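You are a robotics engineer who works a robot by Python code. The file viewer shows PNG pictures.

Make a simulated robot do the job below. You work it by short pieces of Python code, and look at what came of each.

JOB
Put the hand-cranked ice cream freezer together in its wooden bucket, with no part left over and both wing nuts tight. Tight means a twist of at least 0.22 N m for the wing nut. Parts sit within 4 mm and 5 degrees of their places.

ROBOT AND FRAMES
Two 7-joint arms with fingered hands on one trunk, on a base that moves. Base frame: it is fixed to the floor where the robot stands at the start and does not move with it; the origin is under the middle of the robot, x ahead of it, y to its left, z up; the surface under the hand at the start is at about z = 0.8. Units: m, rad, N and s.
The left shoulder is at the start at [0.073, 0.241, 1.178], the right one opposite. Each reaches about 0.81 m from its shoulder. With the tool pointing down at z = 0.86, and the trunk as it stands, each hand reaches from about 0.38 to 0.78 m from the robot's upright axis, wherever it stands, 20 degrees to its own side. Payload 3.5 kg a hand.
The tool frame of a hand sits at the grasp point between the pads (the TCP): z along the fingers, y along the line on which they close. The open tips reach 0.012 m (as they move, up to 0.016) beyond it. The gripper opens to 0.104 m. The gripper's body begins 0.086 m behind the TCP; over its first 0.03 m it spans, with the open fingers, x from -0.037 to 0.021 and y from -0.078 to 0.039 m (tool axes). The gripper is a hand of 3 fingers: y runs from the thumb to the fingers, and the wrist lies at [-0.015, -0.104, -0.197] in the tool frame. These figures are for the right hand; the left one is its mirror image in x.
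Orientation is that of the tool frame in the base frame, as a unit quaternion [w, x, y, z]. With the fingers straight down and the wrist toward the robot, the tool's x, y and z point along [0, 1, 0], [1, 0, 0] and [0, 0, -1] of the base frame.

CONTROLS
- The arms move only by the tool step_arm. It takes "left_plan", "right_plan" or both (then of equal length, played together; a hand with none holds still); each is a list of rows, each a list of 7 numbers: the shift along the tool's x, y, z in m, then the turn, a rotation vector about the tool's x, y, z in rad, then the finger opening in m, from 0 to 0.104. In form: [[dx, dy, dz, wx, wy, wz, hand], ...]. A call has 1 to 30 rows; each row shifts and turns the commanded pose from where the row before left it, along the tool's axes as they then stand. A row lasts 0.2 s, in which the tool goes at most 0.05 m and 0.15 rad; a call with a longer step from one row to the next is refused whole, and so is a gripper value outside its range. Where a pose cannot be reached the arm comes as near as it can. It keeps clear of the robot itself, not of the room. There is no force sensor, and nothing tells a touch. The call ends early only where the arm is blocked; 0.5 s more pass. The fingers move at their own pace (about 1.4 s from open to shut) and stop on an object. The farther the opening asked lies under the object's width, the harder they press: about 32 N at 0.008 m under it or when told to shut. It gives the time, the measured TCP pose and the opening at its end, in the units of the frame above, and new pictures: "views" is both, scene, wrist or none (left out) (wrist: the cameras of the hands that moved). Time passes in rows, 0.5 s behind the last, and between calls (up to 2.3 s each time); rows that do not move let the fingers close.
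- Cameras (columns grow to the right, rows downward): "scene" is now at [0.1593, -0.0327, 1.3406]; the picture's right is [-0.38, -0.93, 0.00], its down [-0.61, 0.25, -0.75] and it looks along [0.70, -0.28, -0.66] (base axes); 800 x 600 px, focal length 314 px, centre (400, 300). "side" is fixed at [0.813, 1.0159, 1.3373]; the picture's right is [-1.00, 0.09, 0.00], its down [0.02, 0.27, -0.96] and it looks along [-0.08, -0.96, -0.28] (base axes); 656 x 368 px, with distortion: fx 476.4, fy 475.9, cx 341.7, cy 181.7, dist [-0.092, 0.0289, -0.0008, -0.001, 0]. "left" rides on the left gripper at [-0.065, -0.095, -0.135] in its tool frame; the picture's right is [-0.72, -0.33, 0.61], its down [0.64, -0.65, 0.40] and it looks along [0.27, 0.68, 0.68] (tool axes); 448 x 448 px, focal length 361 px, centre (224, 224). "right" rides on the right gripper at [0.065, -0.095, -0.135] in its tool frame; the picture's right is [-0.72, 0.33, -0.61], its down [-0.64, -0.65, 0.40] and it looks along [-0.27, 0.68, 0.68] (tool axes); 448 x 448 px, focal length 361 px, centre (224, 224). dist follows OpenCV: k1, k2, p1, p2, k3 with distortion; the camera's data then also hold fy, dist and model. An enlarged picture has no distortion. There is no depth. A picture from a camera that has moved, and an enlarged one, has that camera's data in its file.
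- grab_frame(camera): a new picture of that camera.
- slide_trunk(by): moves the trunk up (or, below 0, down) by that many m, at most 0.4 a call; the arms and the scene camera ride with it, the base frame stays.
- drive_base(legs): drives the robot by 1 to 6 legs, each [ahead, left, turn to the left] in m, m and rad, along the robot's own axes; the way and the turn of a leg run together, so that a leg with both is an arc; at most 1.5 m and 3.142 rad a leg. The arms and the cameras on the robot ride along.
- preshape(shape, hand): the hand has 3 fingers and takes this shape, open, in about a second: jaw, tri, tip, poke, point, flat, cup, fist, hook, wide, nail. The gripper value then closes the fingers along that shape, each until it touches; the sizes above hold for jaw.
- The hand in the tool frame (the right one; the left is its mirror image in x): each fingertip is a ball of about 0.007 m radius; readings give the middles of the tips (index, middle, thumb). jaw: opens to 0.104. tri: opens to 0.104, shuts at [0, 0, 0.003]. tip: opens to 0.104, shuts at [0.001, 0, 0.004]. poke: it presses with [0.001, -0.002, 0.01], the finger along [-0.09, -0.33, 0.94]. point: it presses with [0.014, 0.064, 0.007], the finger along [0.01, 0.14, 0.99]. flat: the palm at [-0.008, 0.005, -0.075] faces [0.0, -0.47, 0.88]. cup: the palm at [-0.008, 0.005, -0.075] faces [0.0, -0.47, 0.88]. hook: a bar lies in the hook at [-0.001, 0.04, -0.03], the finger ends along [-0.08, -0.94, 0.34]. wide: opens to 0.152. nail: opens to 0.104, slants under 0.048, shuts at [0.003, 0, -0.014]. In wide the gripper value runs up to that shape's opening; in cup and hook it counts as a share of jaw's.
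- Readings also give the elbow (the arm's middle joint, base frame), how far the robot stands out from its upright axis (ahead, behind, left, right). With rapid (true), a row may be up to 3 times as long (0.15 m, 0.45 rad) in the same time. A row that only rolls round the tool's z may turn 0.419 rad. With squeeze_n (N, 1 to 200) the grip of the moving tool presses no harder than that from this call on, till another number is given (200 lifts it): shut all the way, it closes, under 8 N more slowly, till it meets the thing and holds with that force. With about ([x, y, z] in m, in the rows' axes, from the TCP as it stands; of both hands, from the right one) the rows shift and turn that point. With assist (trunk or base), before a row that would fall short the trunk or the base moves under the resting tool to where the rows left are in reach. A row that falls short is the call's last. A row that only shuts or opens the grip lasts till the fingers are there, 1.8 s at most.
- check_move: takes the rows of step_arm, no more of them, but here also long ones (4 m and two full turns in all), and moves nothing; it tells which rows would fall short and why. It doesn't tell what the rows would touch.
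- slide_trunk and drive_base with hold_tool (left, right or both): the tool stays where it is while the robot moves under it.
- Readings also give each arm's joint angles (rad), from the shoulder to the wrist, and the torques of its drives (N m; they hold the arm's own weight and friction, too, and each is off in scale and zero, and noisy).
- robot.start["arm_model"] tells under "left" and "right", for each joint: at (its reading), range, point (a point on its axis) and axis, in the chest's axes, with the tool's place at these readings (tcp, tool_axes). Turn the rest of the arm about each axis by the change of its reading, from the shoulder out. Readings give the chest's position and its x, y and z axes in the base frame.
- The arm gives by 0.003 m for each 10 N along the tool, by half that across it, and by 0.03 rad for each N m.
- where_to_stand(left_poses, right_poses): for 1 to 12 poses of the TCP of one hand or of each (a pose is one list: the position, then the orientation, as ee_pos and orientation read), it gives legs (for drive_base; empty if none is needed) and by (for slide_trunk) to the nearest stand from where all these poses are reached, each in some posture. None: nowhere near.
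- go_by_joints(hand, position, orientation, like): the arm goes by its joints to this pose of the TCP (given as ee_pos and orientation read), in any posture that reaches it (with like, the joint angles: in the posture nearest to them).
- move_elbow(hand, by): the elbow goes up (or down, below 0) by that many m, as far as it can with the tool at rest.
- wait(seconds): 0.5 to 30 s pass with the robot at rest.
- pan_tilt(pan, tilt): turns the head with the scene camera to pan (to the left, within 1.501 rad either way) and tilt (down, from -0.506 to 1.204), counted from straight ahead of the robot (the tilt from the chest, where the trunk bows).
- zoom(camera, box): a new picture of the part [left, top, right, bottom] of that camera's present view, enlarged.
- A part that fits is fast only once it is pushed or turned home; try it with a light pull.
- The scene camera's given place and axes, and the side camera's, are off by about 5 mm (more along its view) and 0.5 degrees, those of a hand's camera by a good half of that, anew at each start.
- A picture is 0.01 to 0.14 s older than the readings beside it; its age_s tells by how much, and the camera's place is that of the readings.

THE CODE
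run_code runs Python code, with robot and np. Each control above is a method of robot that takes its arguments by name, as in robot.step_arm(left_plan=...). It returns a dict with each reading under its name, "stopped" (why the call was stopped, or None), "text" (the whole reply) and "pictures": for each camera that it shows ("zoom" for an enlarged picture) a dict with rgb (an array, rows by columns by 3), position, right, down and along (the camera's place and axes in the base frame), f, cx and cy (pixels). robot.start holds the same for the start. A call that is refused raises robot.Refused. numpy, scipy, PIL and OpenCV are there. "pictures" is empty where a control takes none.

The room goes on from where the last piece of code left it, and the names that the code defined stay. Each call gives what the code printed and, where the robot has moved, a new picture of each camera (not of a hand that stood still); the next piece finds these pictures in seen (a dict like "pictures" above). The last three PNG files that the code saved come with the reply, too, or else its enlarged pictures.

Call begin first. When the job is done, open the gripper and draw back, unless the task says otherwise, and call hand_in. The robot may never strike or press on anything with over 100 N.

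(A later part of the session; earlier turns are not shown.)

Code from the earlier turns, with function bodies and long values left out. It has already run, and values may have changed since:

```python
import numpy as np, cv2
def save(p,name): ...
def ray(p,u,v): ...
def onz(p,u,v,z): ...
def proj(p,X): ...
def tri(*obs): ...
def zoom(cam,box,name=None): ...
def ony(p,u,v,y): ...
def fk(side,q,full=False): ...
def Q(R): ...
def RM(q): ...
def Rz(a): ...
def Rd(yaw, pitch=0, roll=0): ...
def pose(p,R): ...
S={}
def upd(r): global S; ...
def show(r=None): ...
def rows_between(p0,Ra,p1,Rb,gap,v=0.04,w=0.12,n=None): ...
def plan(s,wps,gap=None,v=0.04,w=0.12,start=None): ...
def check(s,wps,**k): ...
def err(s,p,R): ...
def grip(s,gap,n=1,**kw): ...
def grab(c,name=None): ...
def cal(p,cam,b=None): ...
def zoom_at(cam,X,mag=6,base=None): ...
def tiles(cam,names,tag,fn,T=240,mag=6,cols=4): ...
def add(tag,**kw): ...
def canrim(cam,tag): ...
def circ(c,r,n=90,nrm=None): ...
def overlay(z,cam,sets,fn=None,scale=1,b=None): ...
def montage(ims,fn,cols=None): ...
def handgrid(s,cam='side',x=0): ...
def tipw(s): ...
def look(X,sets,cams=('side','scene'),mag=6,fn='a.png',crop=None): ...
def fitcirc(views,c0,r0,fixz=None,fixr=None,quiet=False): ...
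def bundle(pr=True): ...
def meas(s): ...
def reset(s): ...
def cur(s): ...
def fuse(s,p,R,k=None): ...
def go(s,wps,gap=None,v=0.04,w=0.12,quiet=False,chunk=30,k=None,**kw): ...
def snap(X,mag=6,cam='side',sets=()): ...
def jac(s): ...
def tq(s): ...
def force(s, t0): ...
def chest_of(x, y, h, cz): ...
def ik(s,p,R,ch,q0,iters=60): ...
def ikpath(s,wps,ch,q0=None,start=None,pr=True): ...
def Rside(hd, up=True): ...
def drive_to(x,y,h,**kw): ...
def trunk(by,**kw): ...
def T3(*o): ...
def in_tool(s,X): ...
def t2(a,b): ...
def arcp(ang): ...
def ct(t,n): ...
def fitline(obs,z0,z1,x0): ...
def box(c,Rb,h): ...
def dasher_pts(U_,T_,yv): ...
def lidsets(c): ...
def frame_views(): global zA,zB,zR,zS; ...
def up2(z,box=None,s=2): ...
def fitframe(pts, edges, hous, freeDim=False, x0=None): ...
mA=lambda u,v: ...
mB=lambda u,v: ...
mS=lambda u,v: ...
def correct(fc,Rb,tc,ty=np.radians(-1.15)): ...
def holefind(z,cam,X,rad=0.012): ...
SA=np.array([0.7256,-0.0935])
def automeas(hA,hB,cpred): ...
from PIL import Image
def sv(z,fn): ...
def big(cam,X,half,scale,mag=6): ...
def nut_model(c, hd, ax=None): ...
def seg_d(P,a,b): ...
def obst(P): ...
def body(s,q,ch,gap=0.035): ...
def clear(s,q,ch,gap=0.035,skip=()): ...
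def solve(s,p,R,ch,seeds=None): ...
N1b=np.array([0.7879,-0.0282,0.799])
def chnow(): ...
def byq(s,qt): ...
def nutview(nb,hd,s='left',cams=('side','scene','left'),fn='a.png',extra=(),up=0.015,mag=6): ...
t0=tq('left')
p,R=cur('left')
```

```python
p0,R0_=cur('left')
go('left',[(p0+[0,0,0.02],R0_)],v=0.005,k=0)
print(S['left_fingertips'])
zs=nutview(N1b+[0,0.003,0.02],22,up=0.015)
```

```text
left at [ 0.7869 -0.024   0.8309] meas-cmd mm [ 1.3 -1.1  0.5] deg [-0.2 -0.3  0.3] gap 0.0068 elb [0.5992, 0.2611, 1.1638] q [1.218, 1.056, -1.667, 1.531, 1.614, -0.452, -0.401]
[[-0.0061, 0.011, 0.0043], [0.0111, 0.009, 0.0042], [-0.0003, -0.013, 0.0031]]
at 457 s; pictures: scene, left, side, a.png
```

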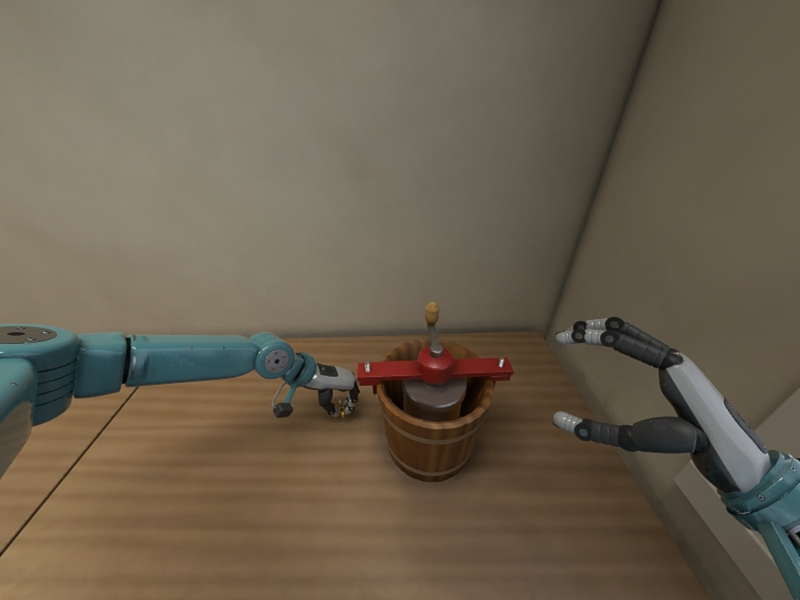

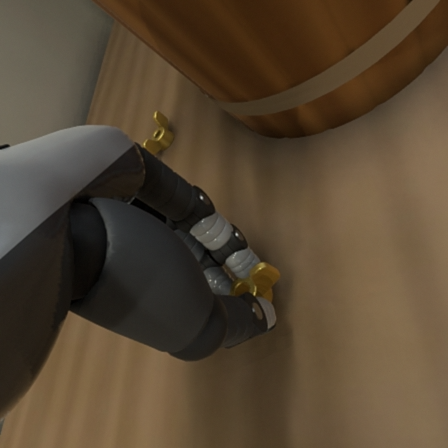

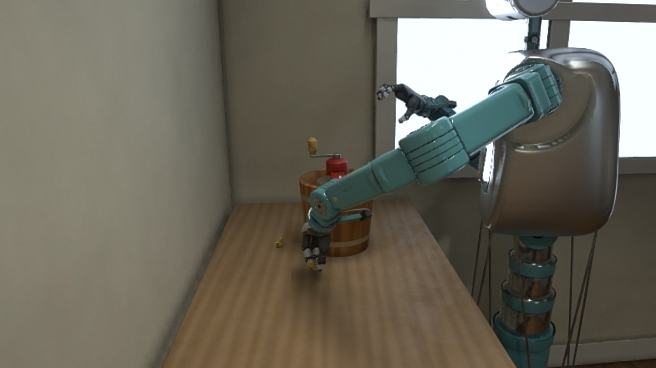

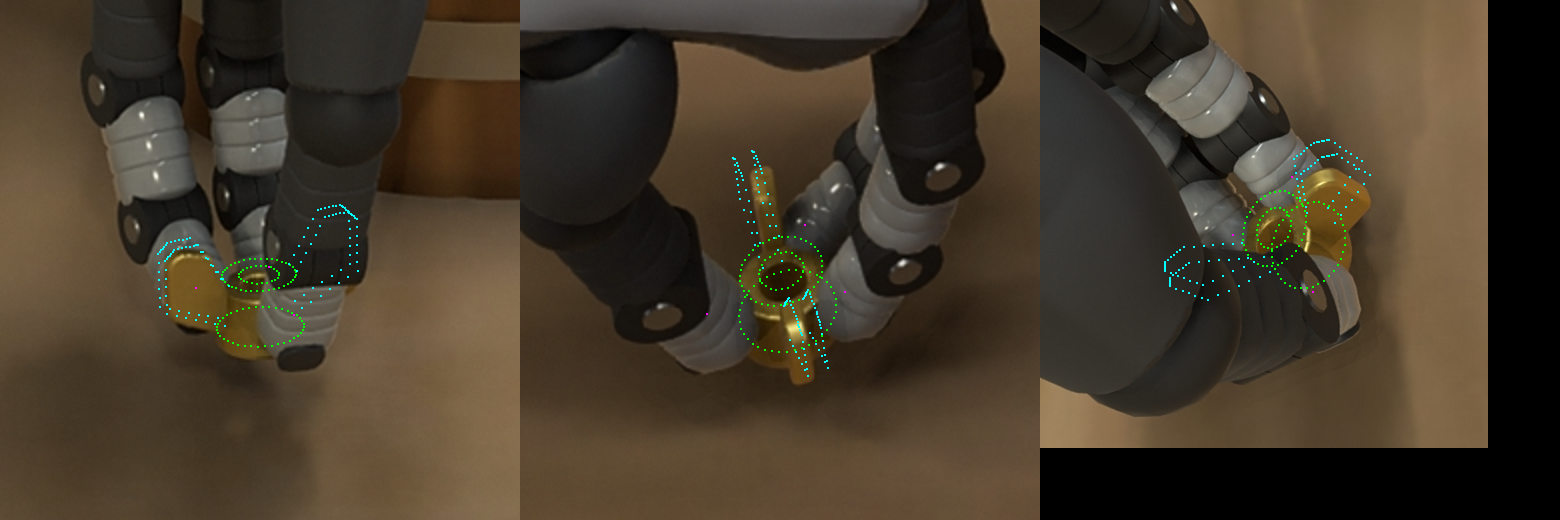

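```python
cs,cc=cal(zs['side'],'side'),cal(zs['scene'],'scene')
hub=tri((cs,256,280),(cc,263,279)); print(hub)
p,R=cur('left'); pm,Rm=meas('left')
nb_t=R.T@(hub[0]-[0,0,0.012]-pm); print('nut bottom in tool',nb_t, 'tool z',R[:,2])
Rgrasp=R.copy(); hd_g=np.degrees(np.arctan2(R[1,1],R[0,1])); print(hd_g)
def Rn(h): return Rz(np.radians(h-hd_g))@Rgrasp
def npose(nb,h): return (np.array(nb)-Rn(h)@nb_t,Rn(h))
wps=[(p+[0,0.01,0.12],R),(p+[-0.01,0.0,0.25],Rn(-50)),npose([*SA,1.06],-40),npose([*SA,1.038],-40)]
q=np.array(S['left_joint angles'])
for w_ in wps:
    q,_=ikpath('left',[w_],chnow(),q0=q); print(clear('left',q,chnow(),0.01))
go('left',wps[:3],v=0.025)
go('left',wps[3:],v=0.008)
p,R=cur('left'); nb=p+R@nb_t
def studm(Sx): return np.vstack([circ([*Sx,1.029],0.003,16),circ([*Sx,1.028],0.004,16),circ([*Sx,1.0132],0.004,16)])
zs=nutview(nb,-40+87,up=0.0,extra=[studm(SA)])
```

```text
(array([ 0.7881, -0.0254,  0.829 ]), [0.0006, 0.0006])
nut bottom in tool [-0.0002  0.0003  0.0144] tool z [ 0.002   0.0003 -1.    ]
-66.99158344894562
left [ 0.7869 -0.014   0.9509] err 0.0001 0.0001 q [ 1.44  1.22 -1.6   1.75  1.62 -0.72 -0.29] elb [0.584 0.296 1.213] min y 0.276
[(0.043, 'bar', 'knuck'), (0.048, 'bar', 'fing')]
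left [ 0.7769 -0.024   1.0809] err 0.0001 0.0001 q [ 1.71  1.26 -1.51  1.97  1.44 -1.04  0.31] elb [0.578 0.305 1.251] min y 0.303
[(0.091, 'bar', 'fing'), (0.103, 'bar', 'thumb')]
left [ 0.7255 -0.0932  1.0744] err 0.0001 0.0001 q [ 1.73  1.08 -1.54  2.17  1.15 -1.2   0.9 ] elb [0.612 0.261 1.254] min y 0.261
[(0.065, 'bar', 'fing'), (0.072, 'housing', 'fing')]
left [ 0.7255 -0.0932  1.0524] err 0.0 0.0 q [ 1.68  1.08 -1.56  2.18  1.08 -1.16  0.92] elb [0.612 0.262 1.246] min y 0.262
[(0.043, 'bar', 'fing'), (0.051, 'bar', 'thumb')]
left at [ 0.7257 -0.0932  1.075 ] meas-cmd mm [1.1 0.1 2.8] deg [-0.2  0.1 -0.1] gap 0.0077 elb [0.6104, 0.2586, 1.2548] q [1.749, 1.089, -1.55, 2.169, 1.164, -1.189, 0.894]
left at [ 0.7255 -0.0934  1.0523] meas-cmd mm [ 0.1 -0.8 -0.6] deg [-0.3  0.1 -0.2] gap 0.0078 elb [0.6092, 0.2642, 1.2466] q [1.691, 1.087, -1.571, 2.173, 1.093, -1.148, 0.916]
at 462 s; pictures: scene, left, side, a.png
```

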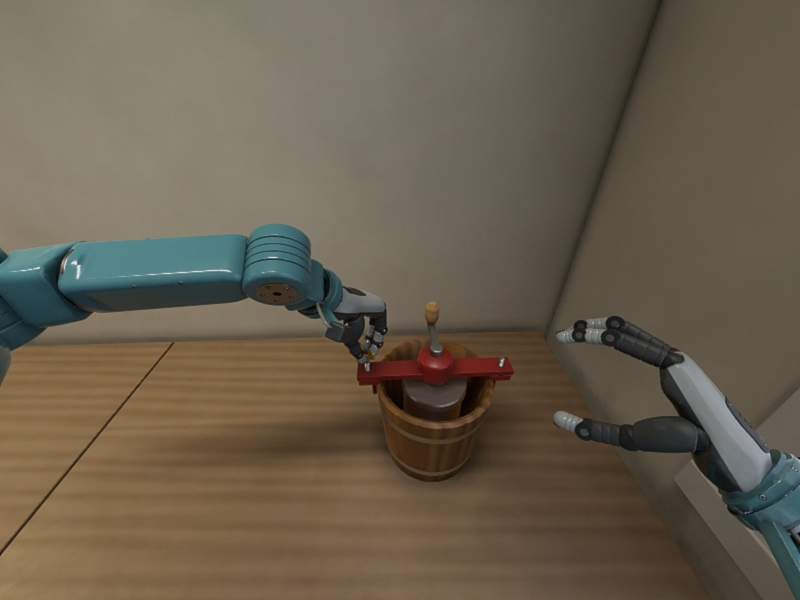

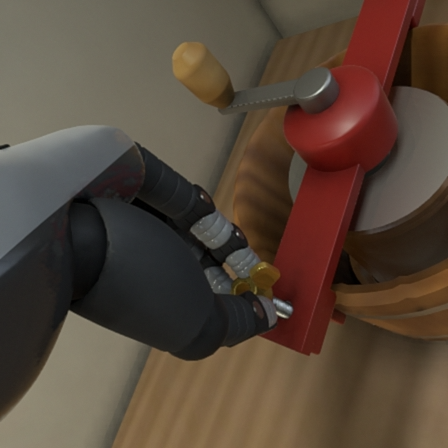

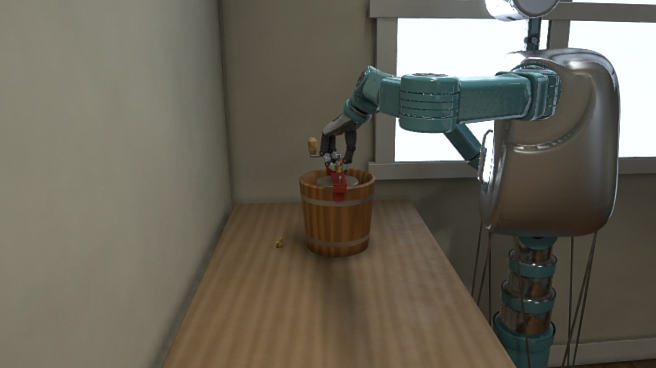

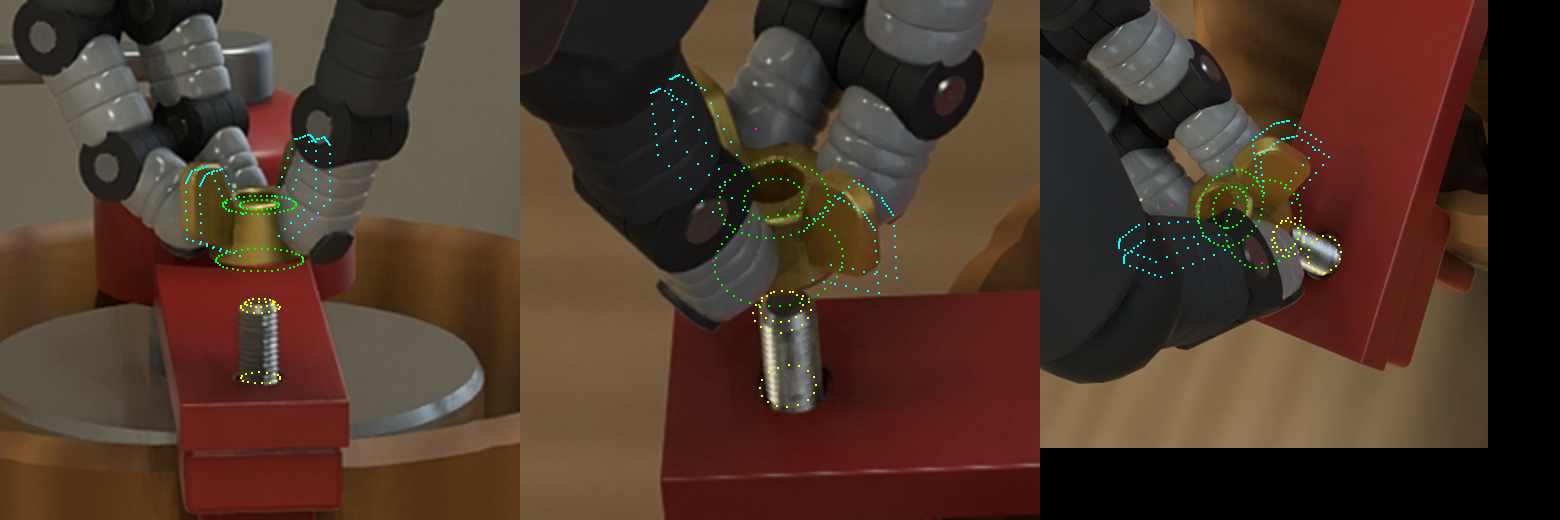

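```python
def nut_model(c,hd,ax=None):
    Rn_=Rz(np.radians(hd)) if np.isscalar(hd) else hd
    P=[circ([0,0,0],0.009,40),circ([0,0,0.012],0.0075,40),circ([0,0,0.012],0.004,24)]
    prof=np.array([[0.0085,0.003],[0.020,0.0085],[0.020,0.0195],[0.018,0.0215],[0.0125,0.0205],[0.0075,0.012]])
    W=[]
    for sg in(1,-1):
        for t in(-0.0016,0.0016):
            for a,b in zip(prof[:-1],prof[1:]):
                for s_ in np.linspace(0,1,5): 
                    q=a+(b-a)*s_; W.append([sg*q[0],t,q[1]])
    return [np.vstack(P)@Rn_.T+c,np.array(W)@Rn_.T+c]
cs,cc=cal(zs['side'],'side'),cal(zs['scene'],'scene')
hub=tri((cs,258,194),(cc,253,181)); st=tri((cs,259,304),(cc,267,304)); print(hub,st,np.round((hub[0]-st[0])*1000,1))
b1=big('side',hub[0]-[0,0,0.008],80,4); b2=big('scene',hub[0]-[0,0,0.008],105,3)
m=nut_model(hub[0]-[0,0,0.012],47)
montage([overlay(b1,'side',m),overlay(b2,'scene',m)],'a.png')
```

```text
(array([ 0.7262, -0.0936,  1.0519]), [0.0003, 0.0003]) (array([ 0.726 , -0.0941,  1.0288]), [0.0002, 0.0002]) [ 0.1  0.5 23.1]
at 462 s; pictures: a.png
```

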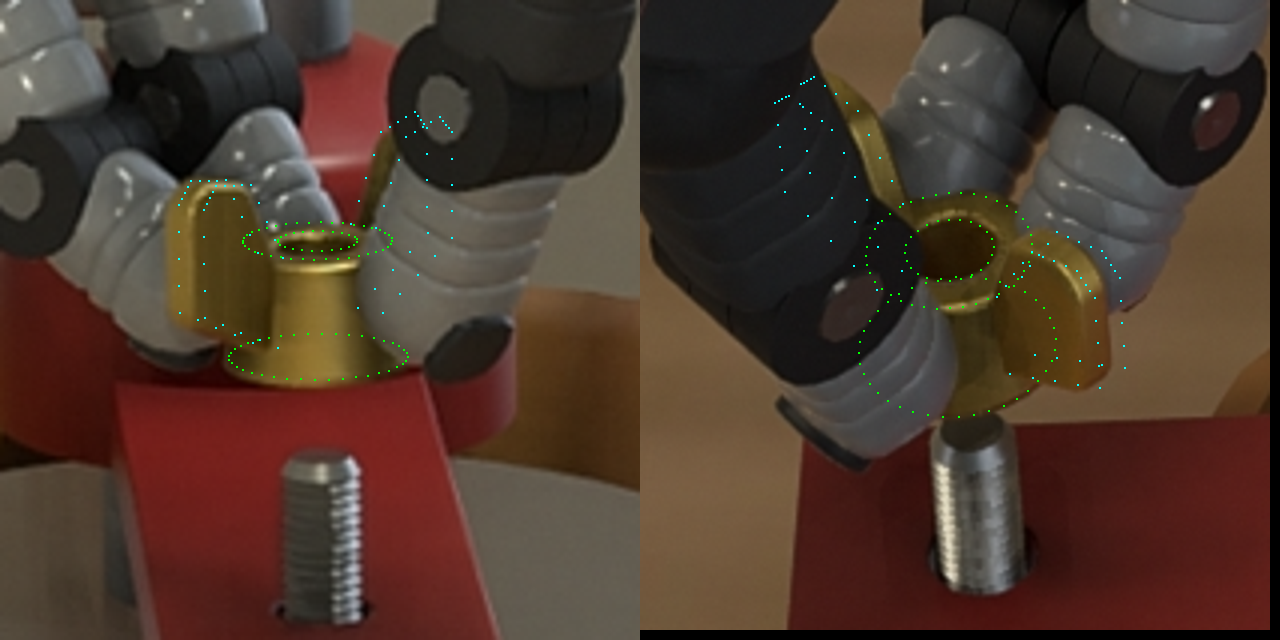

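```python
p,R=cur('left')
go('left',[(p+[0,-0.0004,-0.007],R)],v=0.003,k=0,quiet=True); t0=tq('left')
def nv(fn='a.png',Sx=None,z=1.035,cams=('side','scene')):
    Sx=SA if Sx is None else Sx
    X=np.array([*Sx,z]); out={}
    if 'side' in cams: out['side']=big('side',X,80,4)
    if 'scene' in cams: out['scene']=big('scene',X,107,3)
    for c_ in ('left','right'):
        if c_ in cams:
            zz=zoom_at(c_,X,mag=3.5); zz['cam']=c_; out[c_]=zz
    montage([Image.fromarray(v['rgb']) for v in out.values()],fn); return out
zz=nv()
```

```text
at 463 s; pictures: scene, left, side, a.png
```

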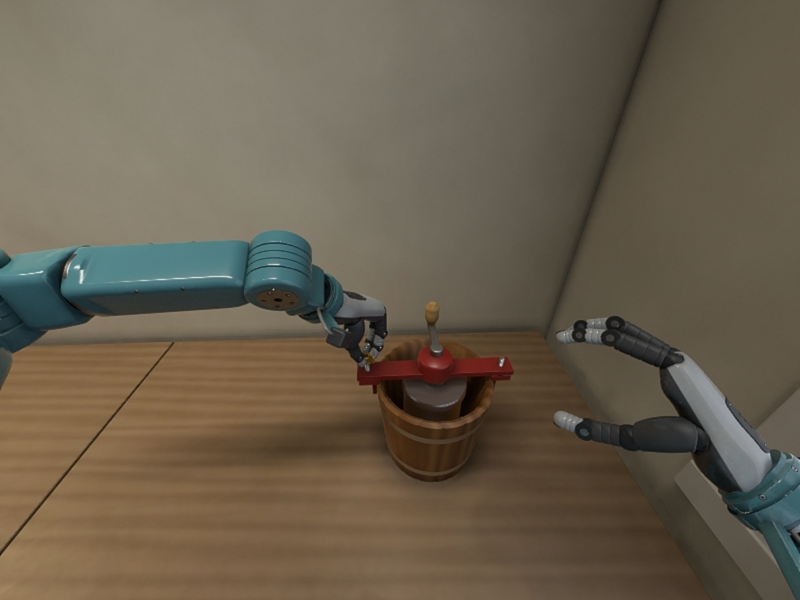

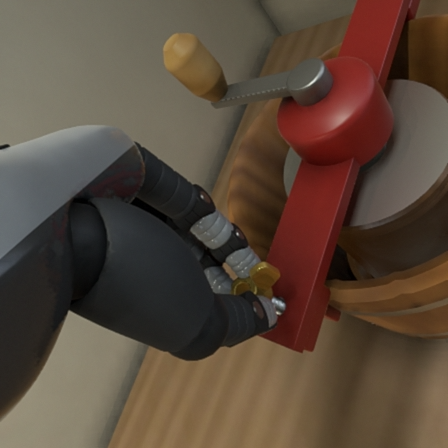

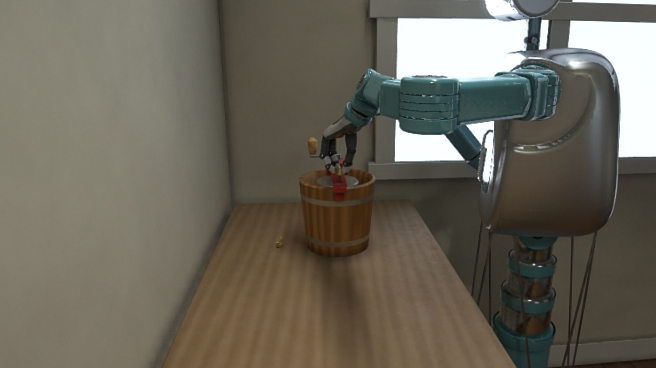

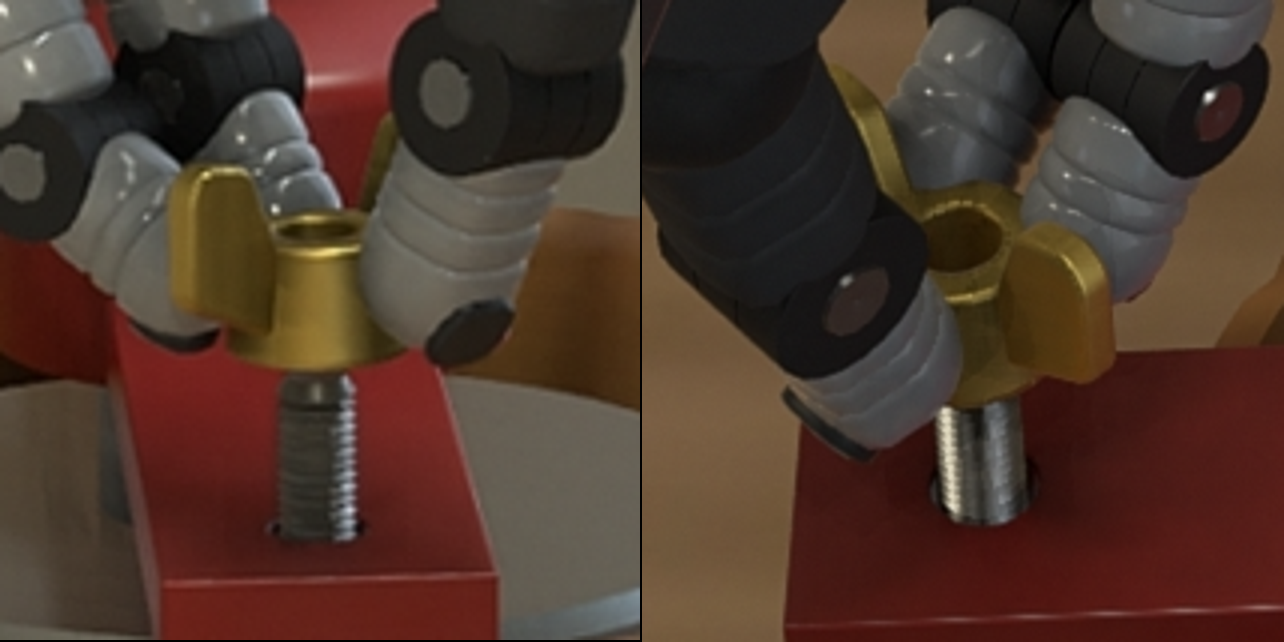

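```python
cs,cc=cal(zz['side'],'side'),cal(zz['scene'],'scene')
hub=tri((cs,321,229),(cc,319,237)); print(hub,np.round((hub[0]-st[0])*1000,1))
e=(st[0]-hub[0]); e[2]=0
for i in range(8):
    p,R=cur('left')
    go('left',[(p+(e*0.7 if i==0 else 0)+[0,0,-0.0012],R)],v=0.002,k=0,quiet=True)
    f=force('left',t0); print(i,cur('left')[0],meas('left')[0],'F',np.round(f,1),S['left_finger_gap'])
    if f[2]>3: break
zz=nv()
```

```text
(array([ 0.7258, -0.0939,  1.0448]), [0.0004, 0.0004]) [-0.2  0.2 16. ]
0 [ 0.7257 -0.0939  1.0441] [ 0.7258 -0.0942  1.0435] F [-0.  -0.1 -0.3] 0.0068
1 [ 0.7257 -0.0939  1.0429] [ 0.7275 -0.0945  1.0424] F [-0.6  0.2  0.4] 0.0066
2 [ 0.7257 -0.0939  1.0417] [ 0.7275 -0.0946  1.0424] F [ 0.4 -1.  -1.1] 0.0066
3 [ 0.7257 -0.0939  1.0405] [ 0.7272 -0.0939  1.0411] F [-0.1 -1.5 -0.4] 0.0066
4 [ 0.7257 -0.0939  1.0393] [ 0.7274 -0.0934  1.0407] F [-0.2 -0.9  1.2] 0.0066
5 [ 0.7257 -0.0939  1.0381] [ 0.7266 -0.0938  1.038 ] F [-0.5 -0.9  0.5] 0.0066
6 [ 0.7257 -0.0939  1.0369] [ 0.7261 -0.0944  1.0368] F [-0.3  0.1  0.2] 0.0066
7 [ 0.7257 -0.0939  1.0357] [ 0.7272 -0.0943  1.0353] F [ 0.  -0.4 -0.3] 0.0065
at 467 s; pictures: scene, left, side, a.png
```

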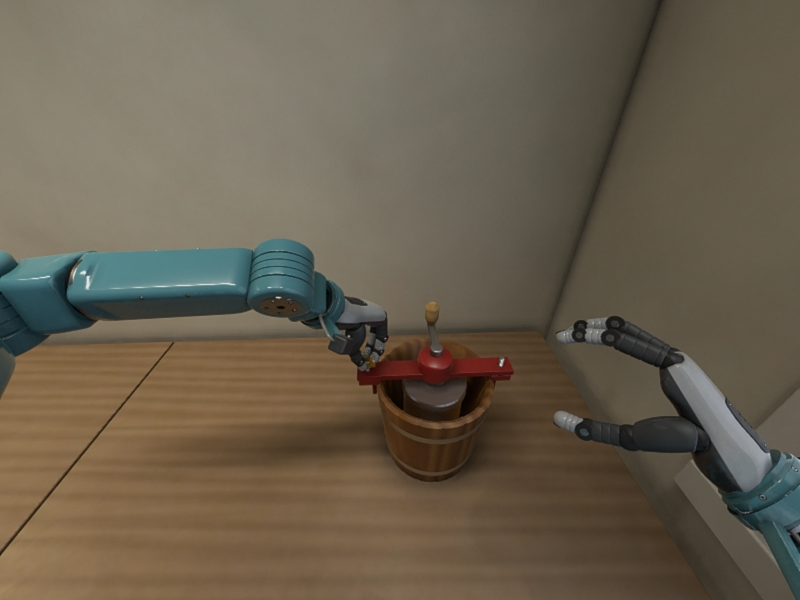

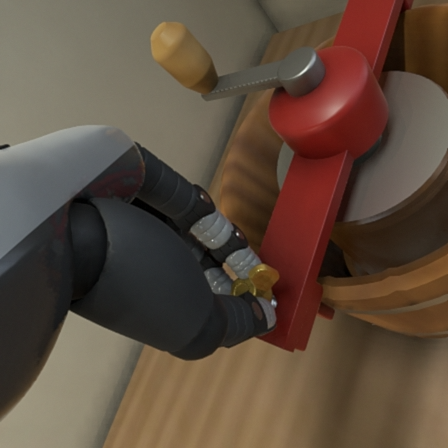

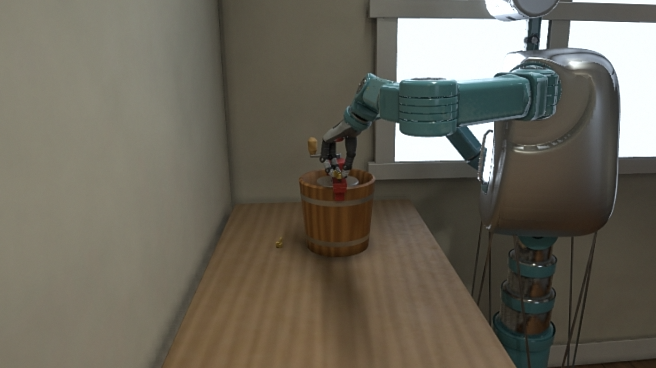

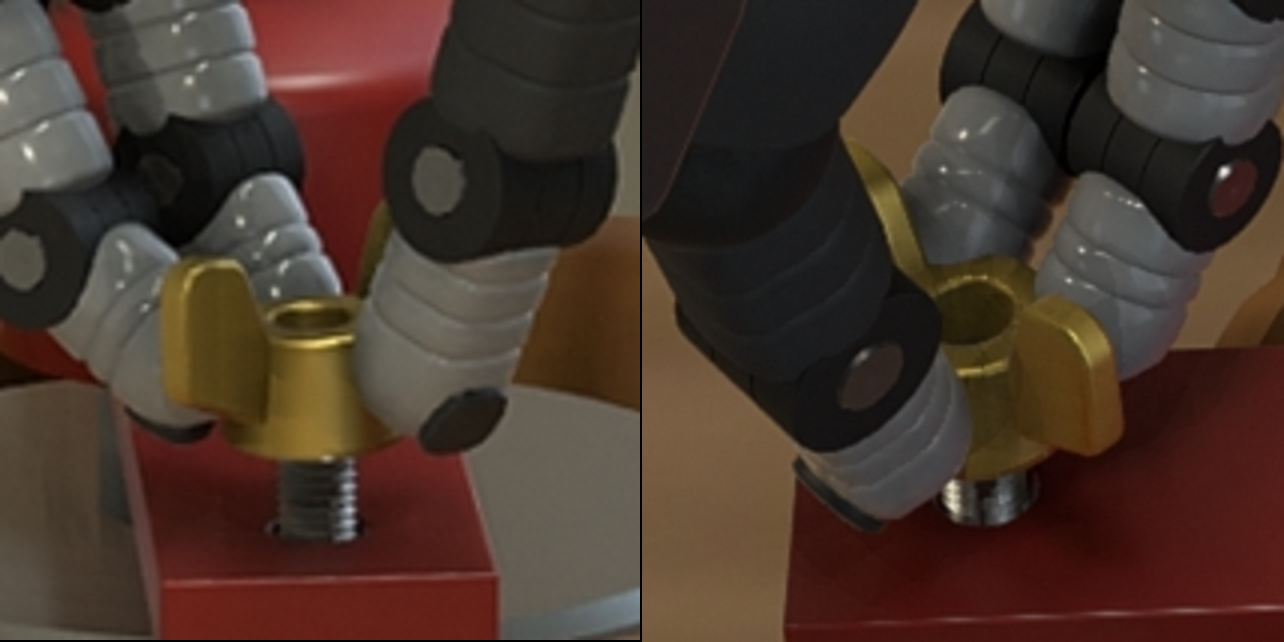

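```python
for i in range(8):
    p,R=cur('left')
    go('left',[(p+[0,0,-0.001],R)],v=0.002,k=0,quiet=True)
    f=force('left',t0); print(i,cur('left')[0],meas('left')[0],'F',np.round(f,1),S['left_finger_gap'])
    if f[2]>3: break
zz=nv()
```

```text
0 [ 0.7257 -0.0939  1.0347] [ 0.7272 -0.0942  1.0352] F [ 0.8 -1.2 -1.3] 0.0062
1 [ 0.7257 -0.0939  1.0337] [ 0.7268 -0.0948  1.0335] F [-0.6  0.1  0.5] 0.0062
2 [ 0.7257 -0.0939  1.0327] [ 0.7275 -0.0954  1.0332] F [-0.   0.2  0.4] 0.0062
3 [ 0.7257 -0.0939  1.0317] [ 0.7264 -0.0953  1.032 ] F [ 0.4  0.2 -0.7] 0.0062
4 [ 0.7257 -0.0939  1.0307] [ 0.7265 -0.0954  1.0317] F [0.6 0.2 1.1] 0.0068
5 [ 0.7257 -0.0939  1.0297] [ 0.7268 -0.0946  1.0315] F [-0.2 -0.7  2.8] 0.0079
6 [ 0.7257 -0.0939  1.0287] [ 0.7279 -0.0947  1.0311] F [0.3 0.6 4.4] 0.0079
at 470 s; pictures: scene, left, side, a.png
```

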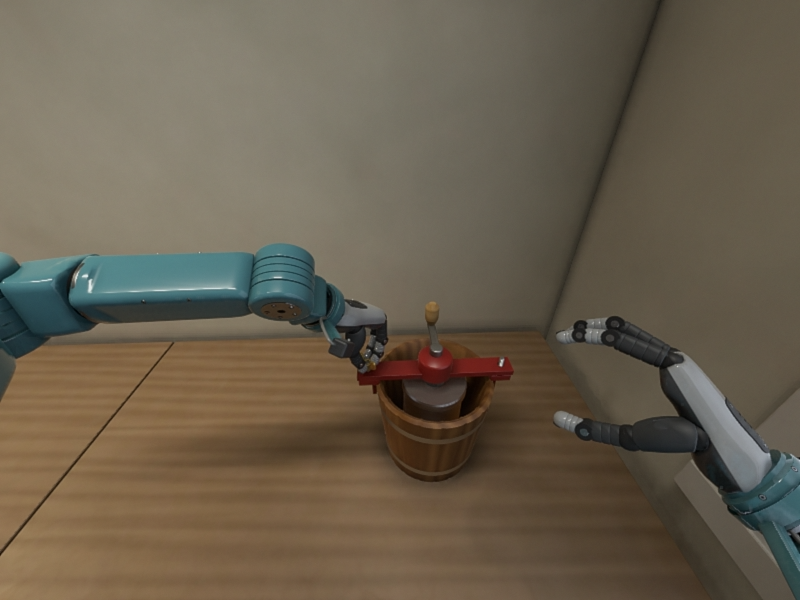

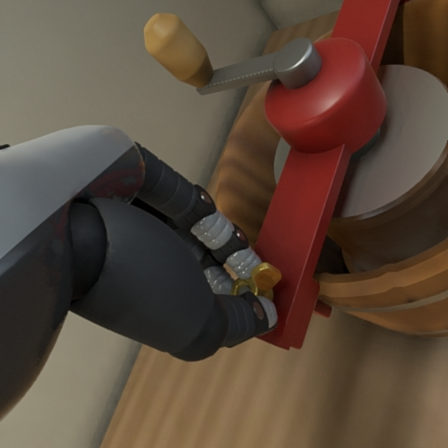

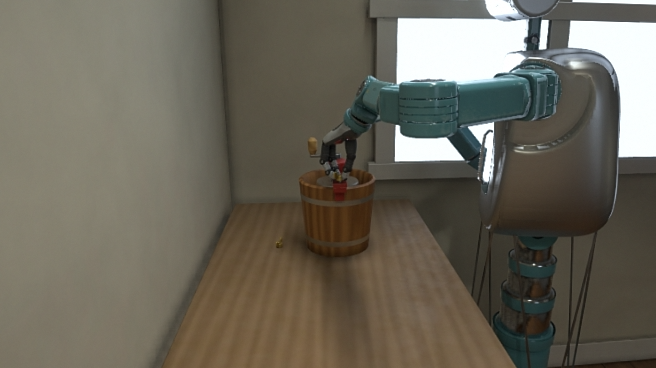

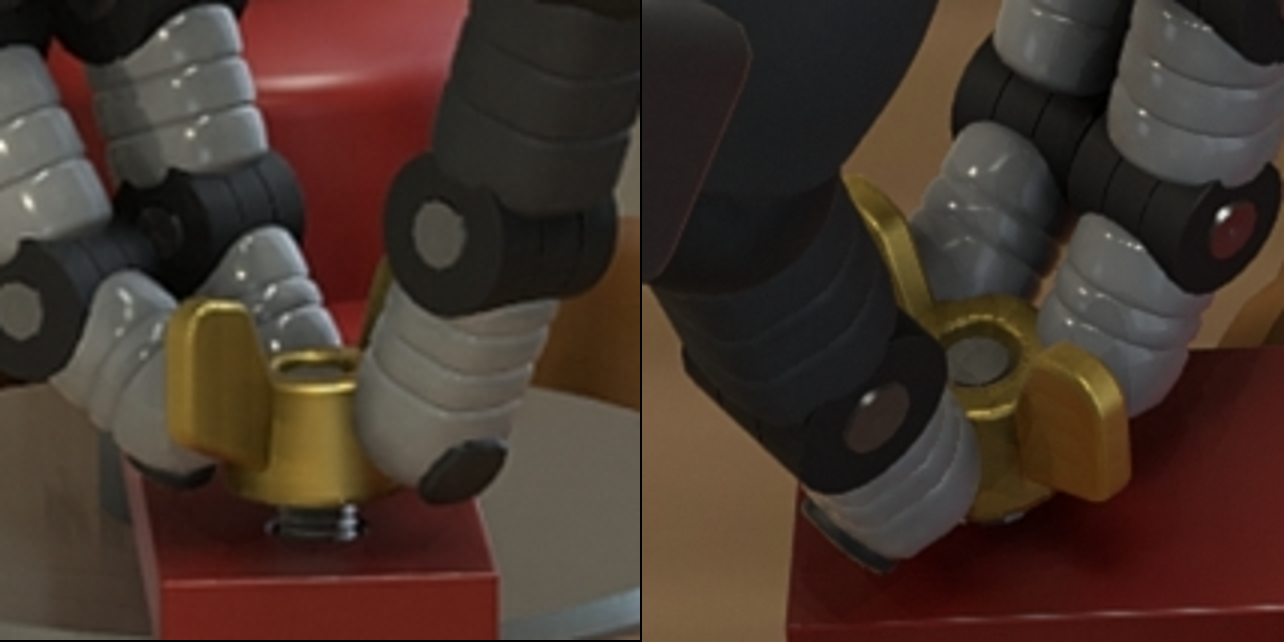

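```python
p,R=cur('left'); pA0=p.copy()
def head(R): return np.degrees(np.arctan2(R[1,1],R[0,1]))
print(head(R))
q=np.array(S['left_joint angles'])
for h in (-70,-100,-125,-140,-150):
    q,_=ikpath('left',[(p,Rn(h))],chnow(),q0=q); print(clear('left',q,chnow(),0.01))
q=np.array(S['left_joint angles'])
for h in (0,20,35,50):
    q,_=ikpath('left',[(p,Rn(h))],chnow(),q0=q); print(clear('left',q,chnow(),0.01))
for h in (-60,-80,-100):
    go('left',[(p,Rn(h))],w=0.08,k=0); print(S['left_joint torques'],S['left_fingertips'])
zz=nv()
```

```text
-40.040321249054045
left [ 0.7257 -0.0939  1.0287] err 0.0002 0.0001 q [ 1.65  1.13 -1.6   2.01  1.47 -0.89  0.12] elb [0.605 0.271 1.238] min y 0.268
[(0.02, 'bar', 'fing'), (0.028, 'bar', 'thumb')]
left [ 0.7257 -0.0939  1.0287] err 0.0001 0.0001 q [ 1.61  1.04 -1.55  1.77  1.94 -1.03 -0.71] elb [0.619 0.249 1.232] min y 0.249
[(0.02, 'bar', 'fing'), (0.028, 'bar', 'thumb')]
left [ 0.7257 -0.0939  1.0287] err 0.0001 0.0001 q [ 1.59  0.9  -1.5   1.54  2.12 -1.31 -1.2 ] elb [0.637 0.212 1.227] min y 0.212
[(0.02, 'bar', 'fing'), (0.028, 'bar', 'thumb')]
left [ 0.7257 -0.0939  1.0287] err 0.0 0.0 q [ 1.59  0.81 -1.5   1.41  2.15 -1.48 -1.45] elb [0.646 0.185 1.226] min y 0.185
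[(0.02, 'bar', 'fing'), (0.028, 'bar', 'thumb')]
left [ 0.7257 -0.0939  1.0287] err 0.0 0.0 q [ 1.59  0.75 -1.5   1.33  2.16 -1.6  -1.6 ] elb [0.651 0.166 1.226] min y 0.166
[(0.02, 'bar', 'fing'), (0.028, 'bar', 'thumb')]
left [ 0.7257 -0.0939  1.0287] err 0.0001 0.0 q [ 1.63  0.86 -1.58  2.18  0.89 -1.66  1.72] elb [0.642 0.2   1.233] min y 0.2
[(0.02, 'bar', 'fing'), (0.028, 'bar', 'thumb')]
left [ 0.7257 -0.0939  1.0287] err 0.0 0.0 q [ 1.62  0.73 -1.56  2.09  0.95 -1.89  2.04] elb [0.652 0.162 1.229] min y 0.162
[(0.02, 'bar', 'fing'), (0.028, 'bar', 'thumb')]
left [ 0.7257 -0.0939  1.0287] err 0.0 0.0 q [ 1.63  0.65 -1.58  1.98  1.05 -2.01  2.27] elb [0.657 0.137 1.231] min y 0.137
[(0.02, 'bar', 'fing'), (0.028, 'bar', 'thumb')]
left [ 0.7257 -0.0939  1.0287] err 0.0 0.0 q [ 1.74  0.57 -1.7   1.86  1.24 -2.01  2.53] elb [0.659 0.114 1.256] min y 0.114
[(0.02, 'bar', 'fing'), (0.028, 'bar', 'thumb')]
left at [ 0.7257 -0.0939  1.0287] meas-cmd mm [ 2.2 -0.8  2.3] deg [ 0.2 -0.2  0.3] gap 0.0079 elb [0.606, 0.2691, 1.2354] q [1.635, 1.122, -1.578, 2.073, 1.288, -0.942, 0.417]
[7.63, 0.27, 4.13, -0.87, -0.03, 0.4, -0.04] [[-0.0068, 0.0105, 0.0029], [0.0094, 0.0092, 0.0027], [-0.0004, -0.0131, 0.0034]]
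left at [ 0.7257 -0.0939  1.0287] meas-cmd mm [ 1.9 -0.7  2.2] deg [-0.2 -0.1  0.3] gap 0.0072 elb [0.6077, 0.2661, 1.2319] q [1.627, 1.107, -1.569, 1.93, 1.646, -0.902, -0.178]
[8.09, 0.6, 4.63, -0.78, 0.04, 0.38, -0.04] [[-0.0068, 0.0105, 0.0029], [0.0106, 0.0079, 0.0026], [-0.0004, -0.0131, 0.0034]]
left at [ 0.7257 -0.0939  1.0287] meas-cmd mm [ 1.7 -0.7  1.9] deg [-0.2 -0.2  0.5] gap 0.0084 elb [0.6201, 0.2471, 1.2331] q [1.597, 1.038, -1.531, 1.763, 1.93, -1.026, -0.707]
[8.81, -0.88, 4.65, -1.05, 0.28, 0.45, -0.1] [[-0.0068, 0.0105, 0.0029], [0.0106, 0.0079, 0.0026], [-0.0004, -0.0131, 0.0034]]
at 474 s; pictures: scene, left, side, a.png
```

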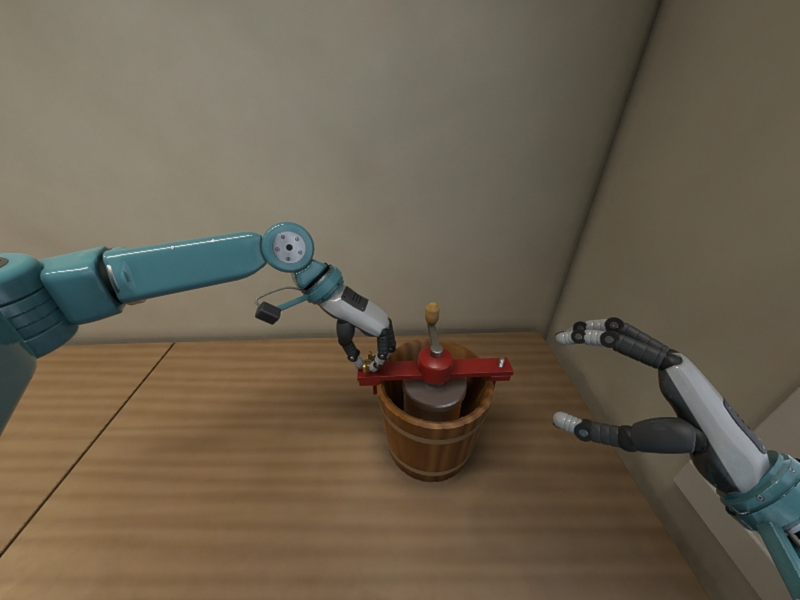

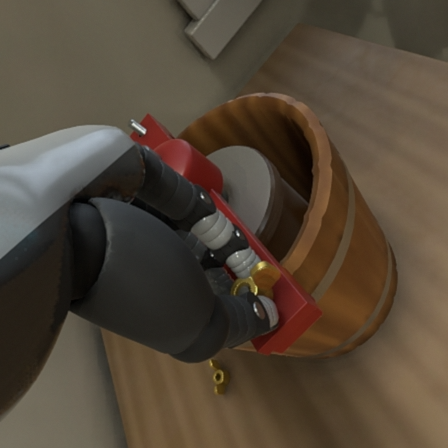

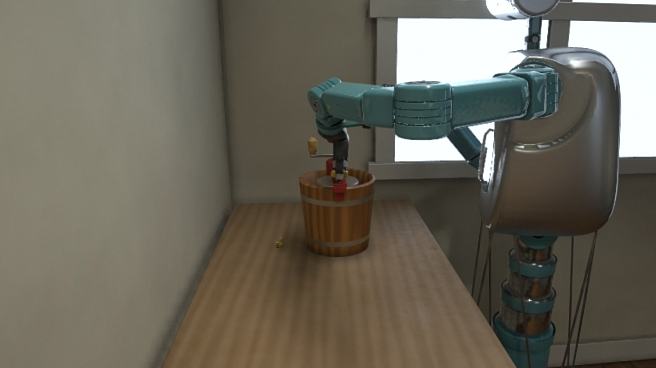

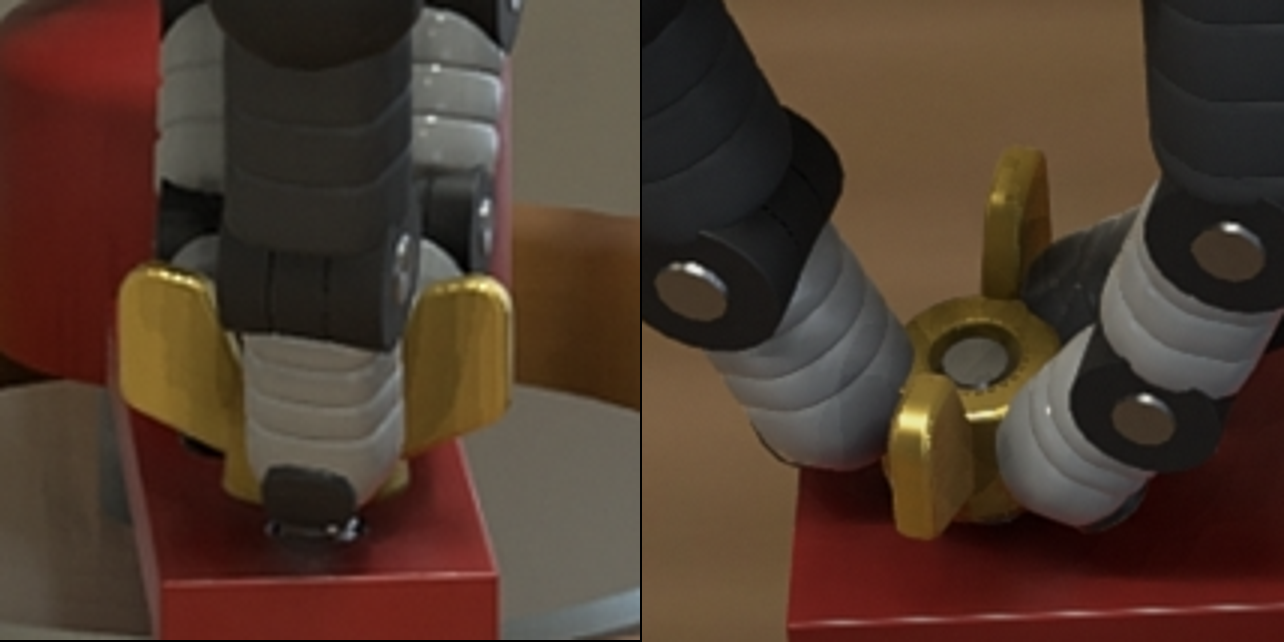

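```python
for h in (-125,-150):
    go('left',[(pA0,Rn(h))],w=0.1,k=0); print(S['left_joint torques'],S['left_fingertips'])
za=nv('a.png'); t0=tq('left')
for dz in (0.002,0.004,0.0055):
    go('left',[(pA0+[0,0,dz],Rn(-150))],k=0,quiet=True); print(meas('left')[0],np.round(force('left',t0),1))
zb=nv('b.png')
```

```text
left at [ 0.7257 -0.0939  1.0287] meas-cmd mm [ 1.7 -0.1  1.8] deg [-0.2 -0.1  0.2] gap 0.0079 elb [0.6353, 0.2113, 1.2226] q [1.555, 0.902, -1.457, 1.534, 2.094, -1.321, -1.196]
[10.58, -0.1, 4.01, -0.8, 0.21, 0.07, -0.05] [[-0.0068, 0.0105, 0.0029], [0.0104, 0.0094, 0.0037], [0.0005, -0.0133, 0.003]]
left at [ 0.7257 -0.0939  1.0287] meas-cmd mm [1.2 1.8 2.8] deg [-0.2 -0.1  0.3] gap 0.0075 elb [0.6494, 0.166, 1.2229] q [1.562, 0.745, -1.452, 1.326, 2.133, -1.609, -1.592]
[11.49, -0.54, 4.4, 0.0, 0.58, -0.23, 0.0] [[-0.0074, 0.0083, 0.0027], [0.0112, 0.0092, 0.0041], [0.0005, -0.0133, 0.003]]
[ 0.7269 -0.0922  1.0316] [-1.3  0.5 -2.8]
[ 0.7269 -0.0926  1.0317] [-2.3  1.6 -7. ]
[ 0.7266 -0.0929  1.032 ] [-2.6  1.5 -9.9]
at 478 s; pictures: scene, left, side, a.png, b.png
```

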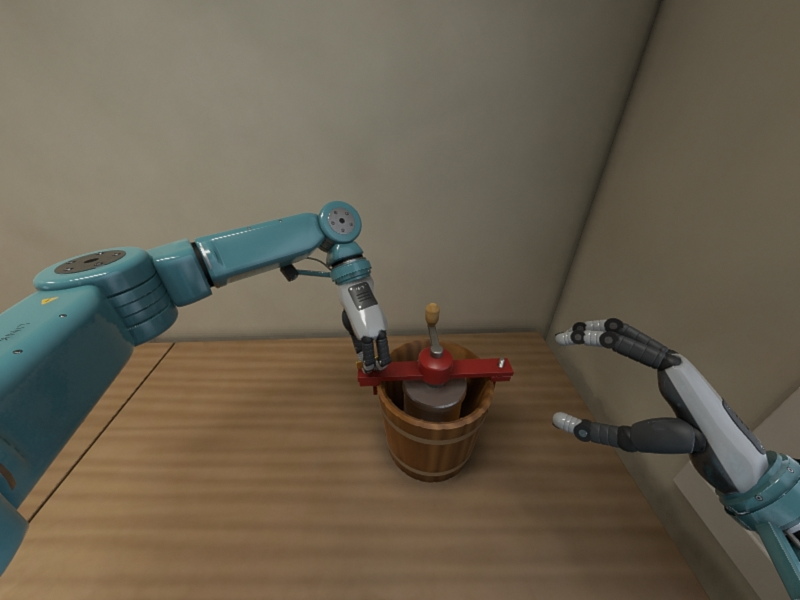

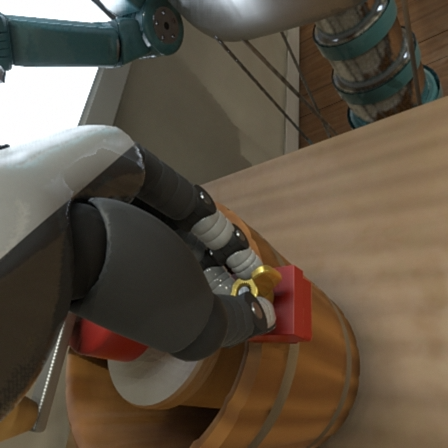

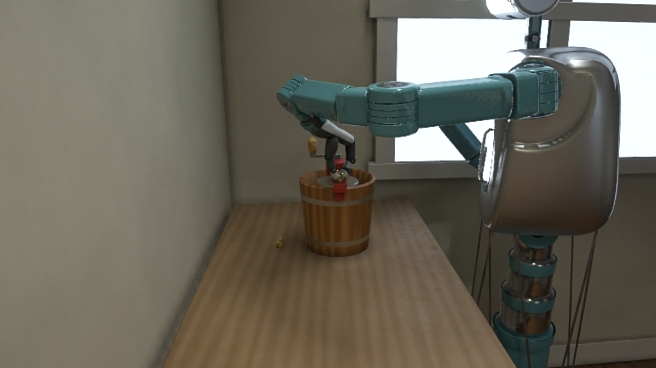

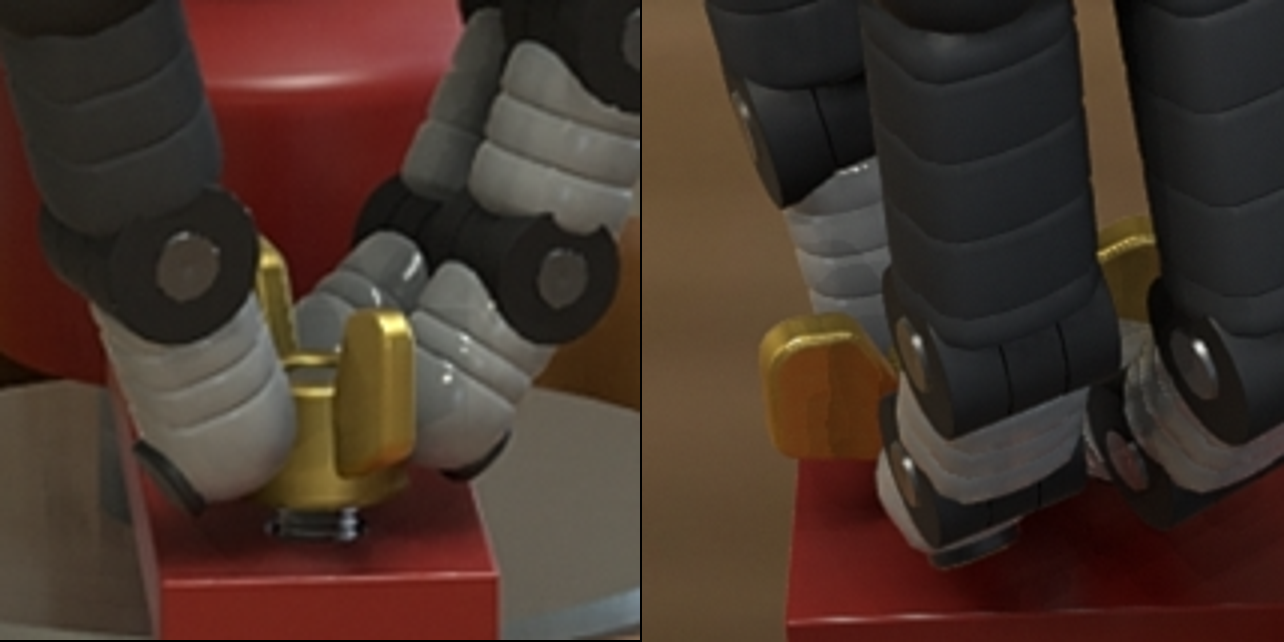

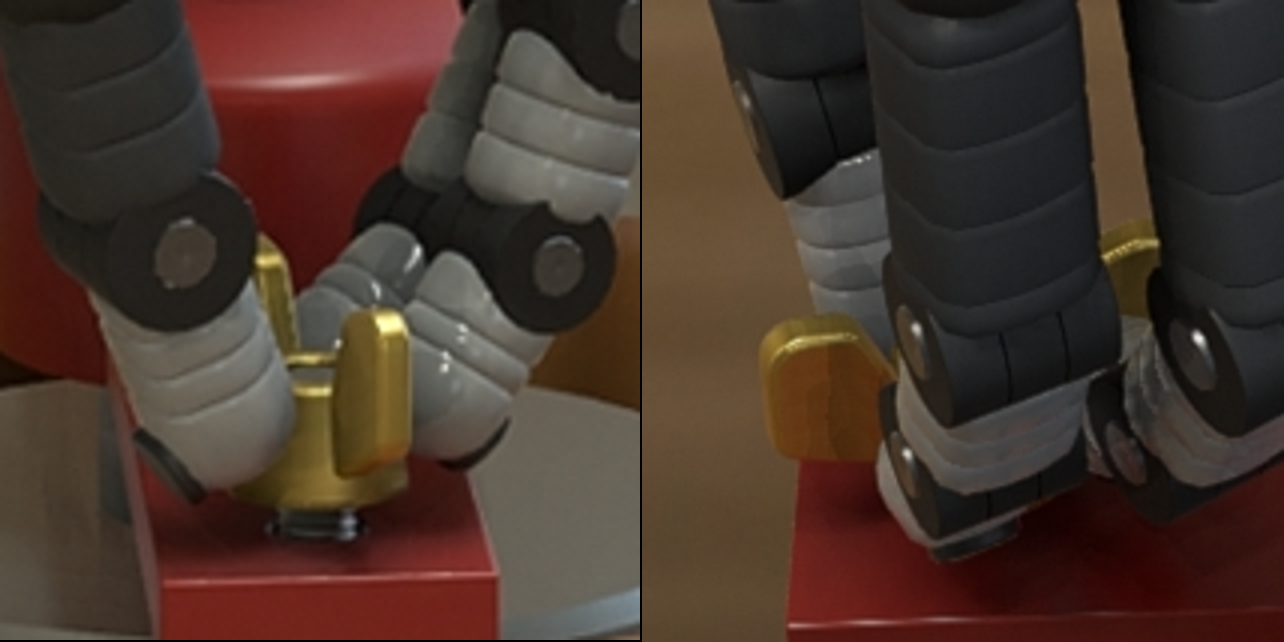

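```python
pc=pA0+np.array([-0.0003,-0.0005,0.0025])
go('left',[(pc,Rn(-150))],k=0,quiet=True)
grip('left',0.05,squeeze_n=12)
go('left',[(pc+[0,0,0.003],Rn(-150)),(pc+[0,0,0.003],Rn(-60))],w=0.2,k=0)
za=nv('a.png')
go('left',[(pc+[0,0,0.003],Rn(30))],w=0.2,k=0)
zb=nv('b.png',cams=('side','scene','left'))
```

```text
left gap 0.0481 tips [[-0.006, 0.0311, 0.0043], [0.0112, 0.0319, 0.0047], [0.0, -0.033, 0.0026]] pos [0.7271, -0.0953, 1.0324]
left at [ 0.7254 -0.0944  1.0342] meas-cmd mm [ 0.8 -0.3  1.6] deg [-0.1 -0.3 -0.1] gap 0.0478 elb [0.6073, 0.2705, 1.2434] q [1.672, 1.127, -1.609, 2.08, 1.3, -0.932, 0.415]
left at [ 0.7254 -0.0944  1.0342] meas-cmd mm [ 0.9  0.  -0.7] deg [ 0.1  0.1 -0. ] gap 0.0478 elb [0.6537, 0.1437, 1.2612] q [1.751, 0.665, -1.709, 2.011, 1.098, -1.888, 2.234]
at 486 s; pictures: scene, left, side, a.png, b.png
```

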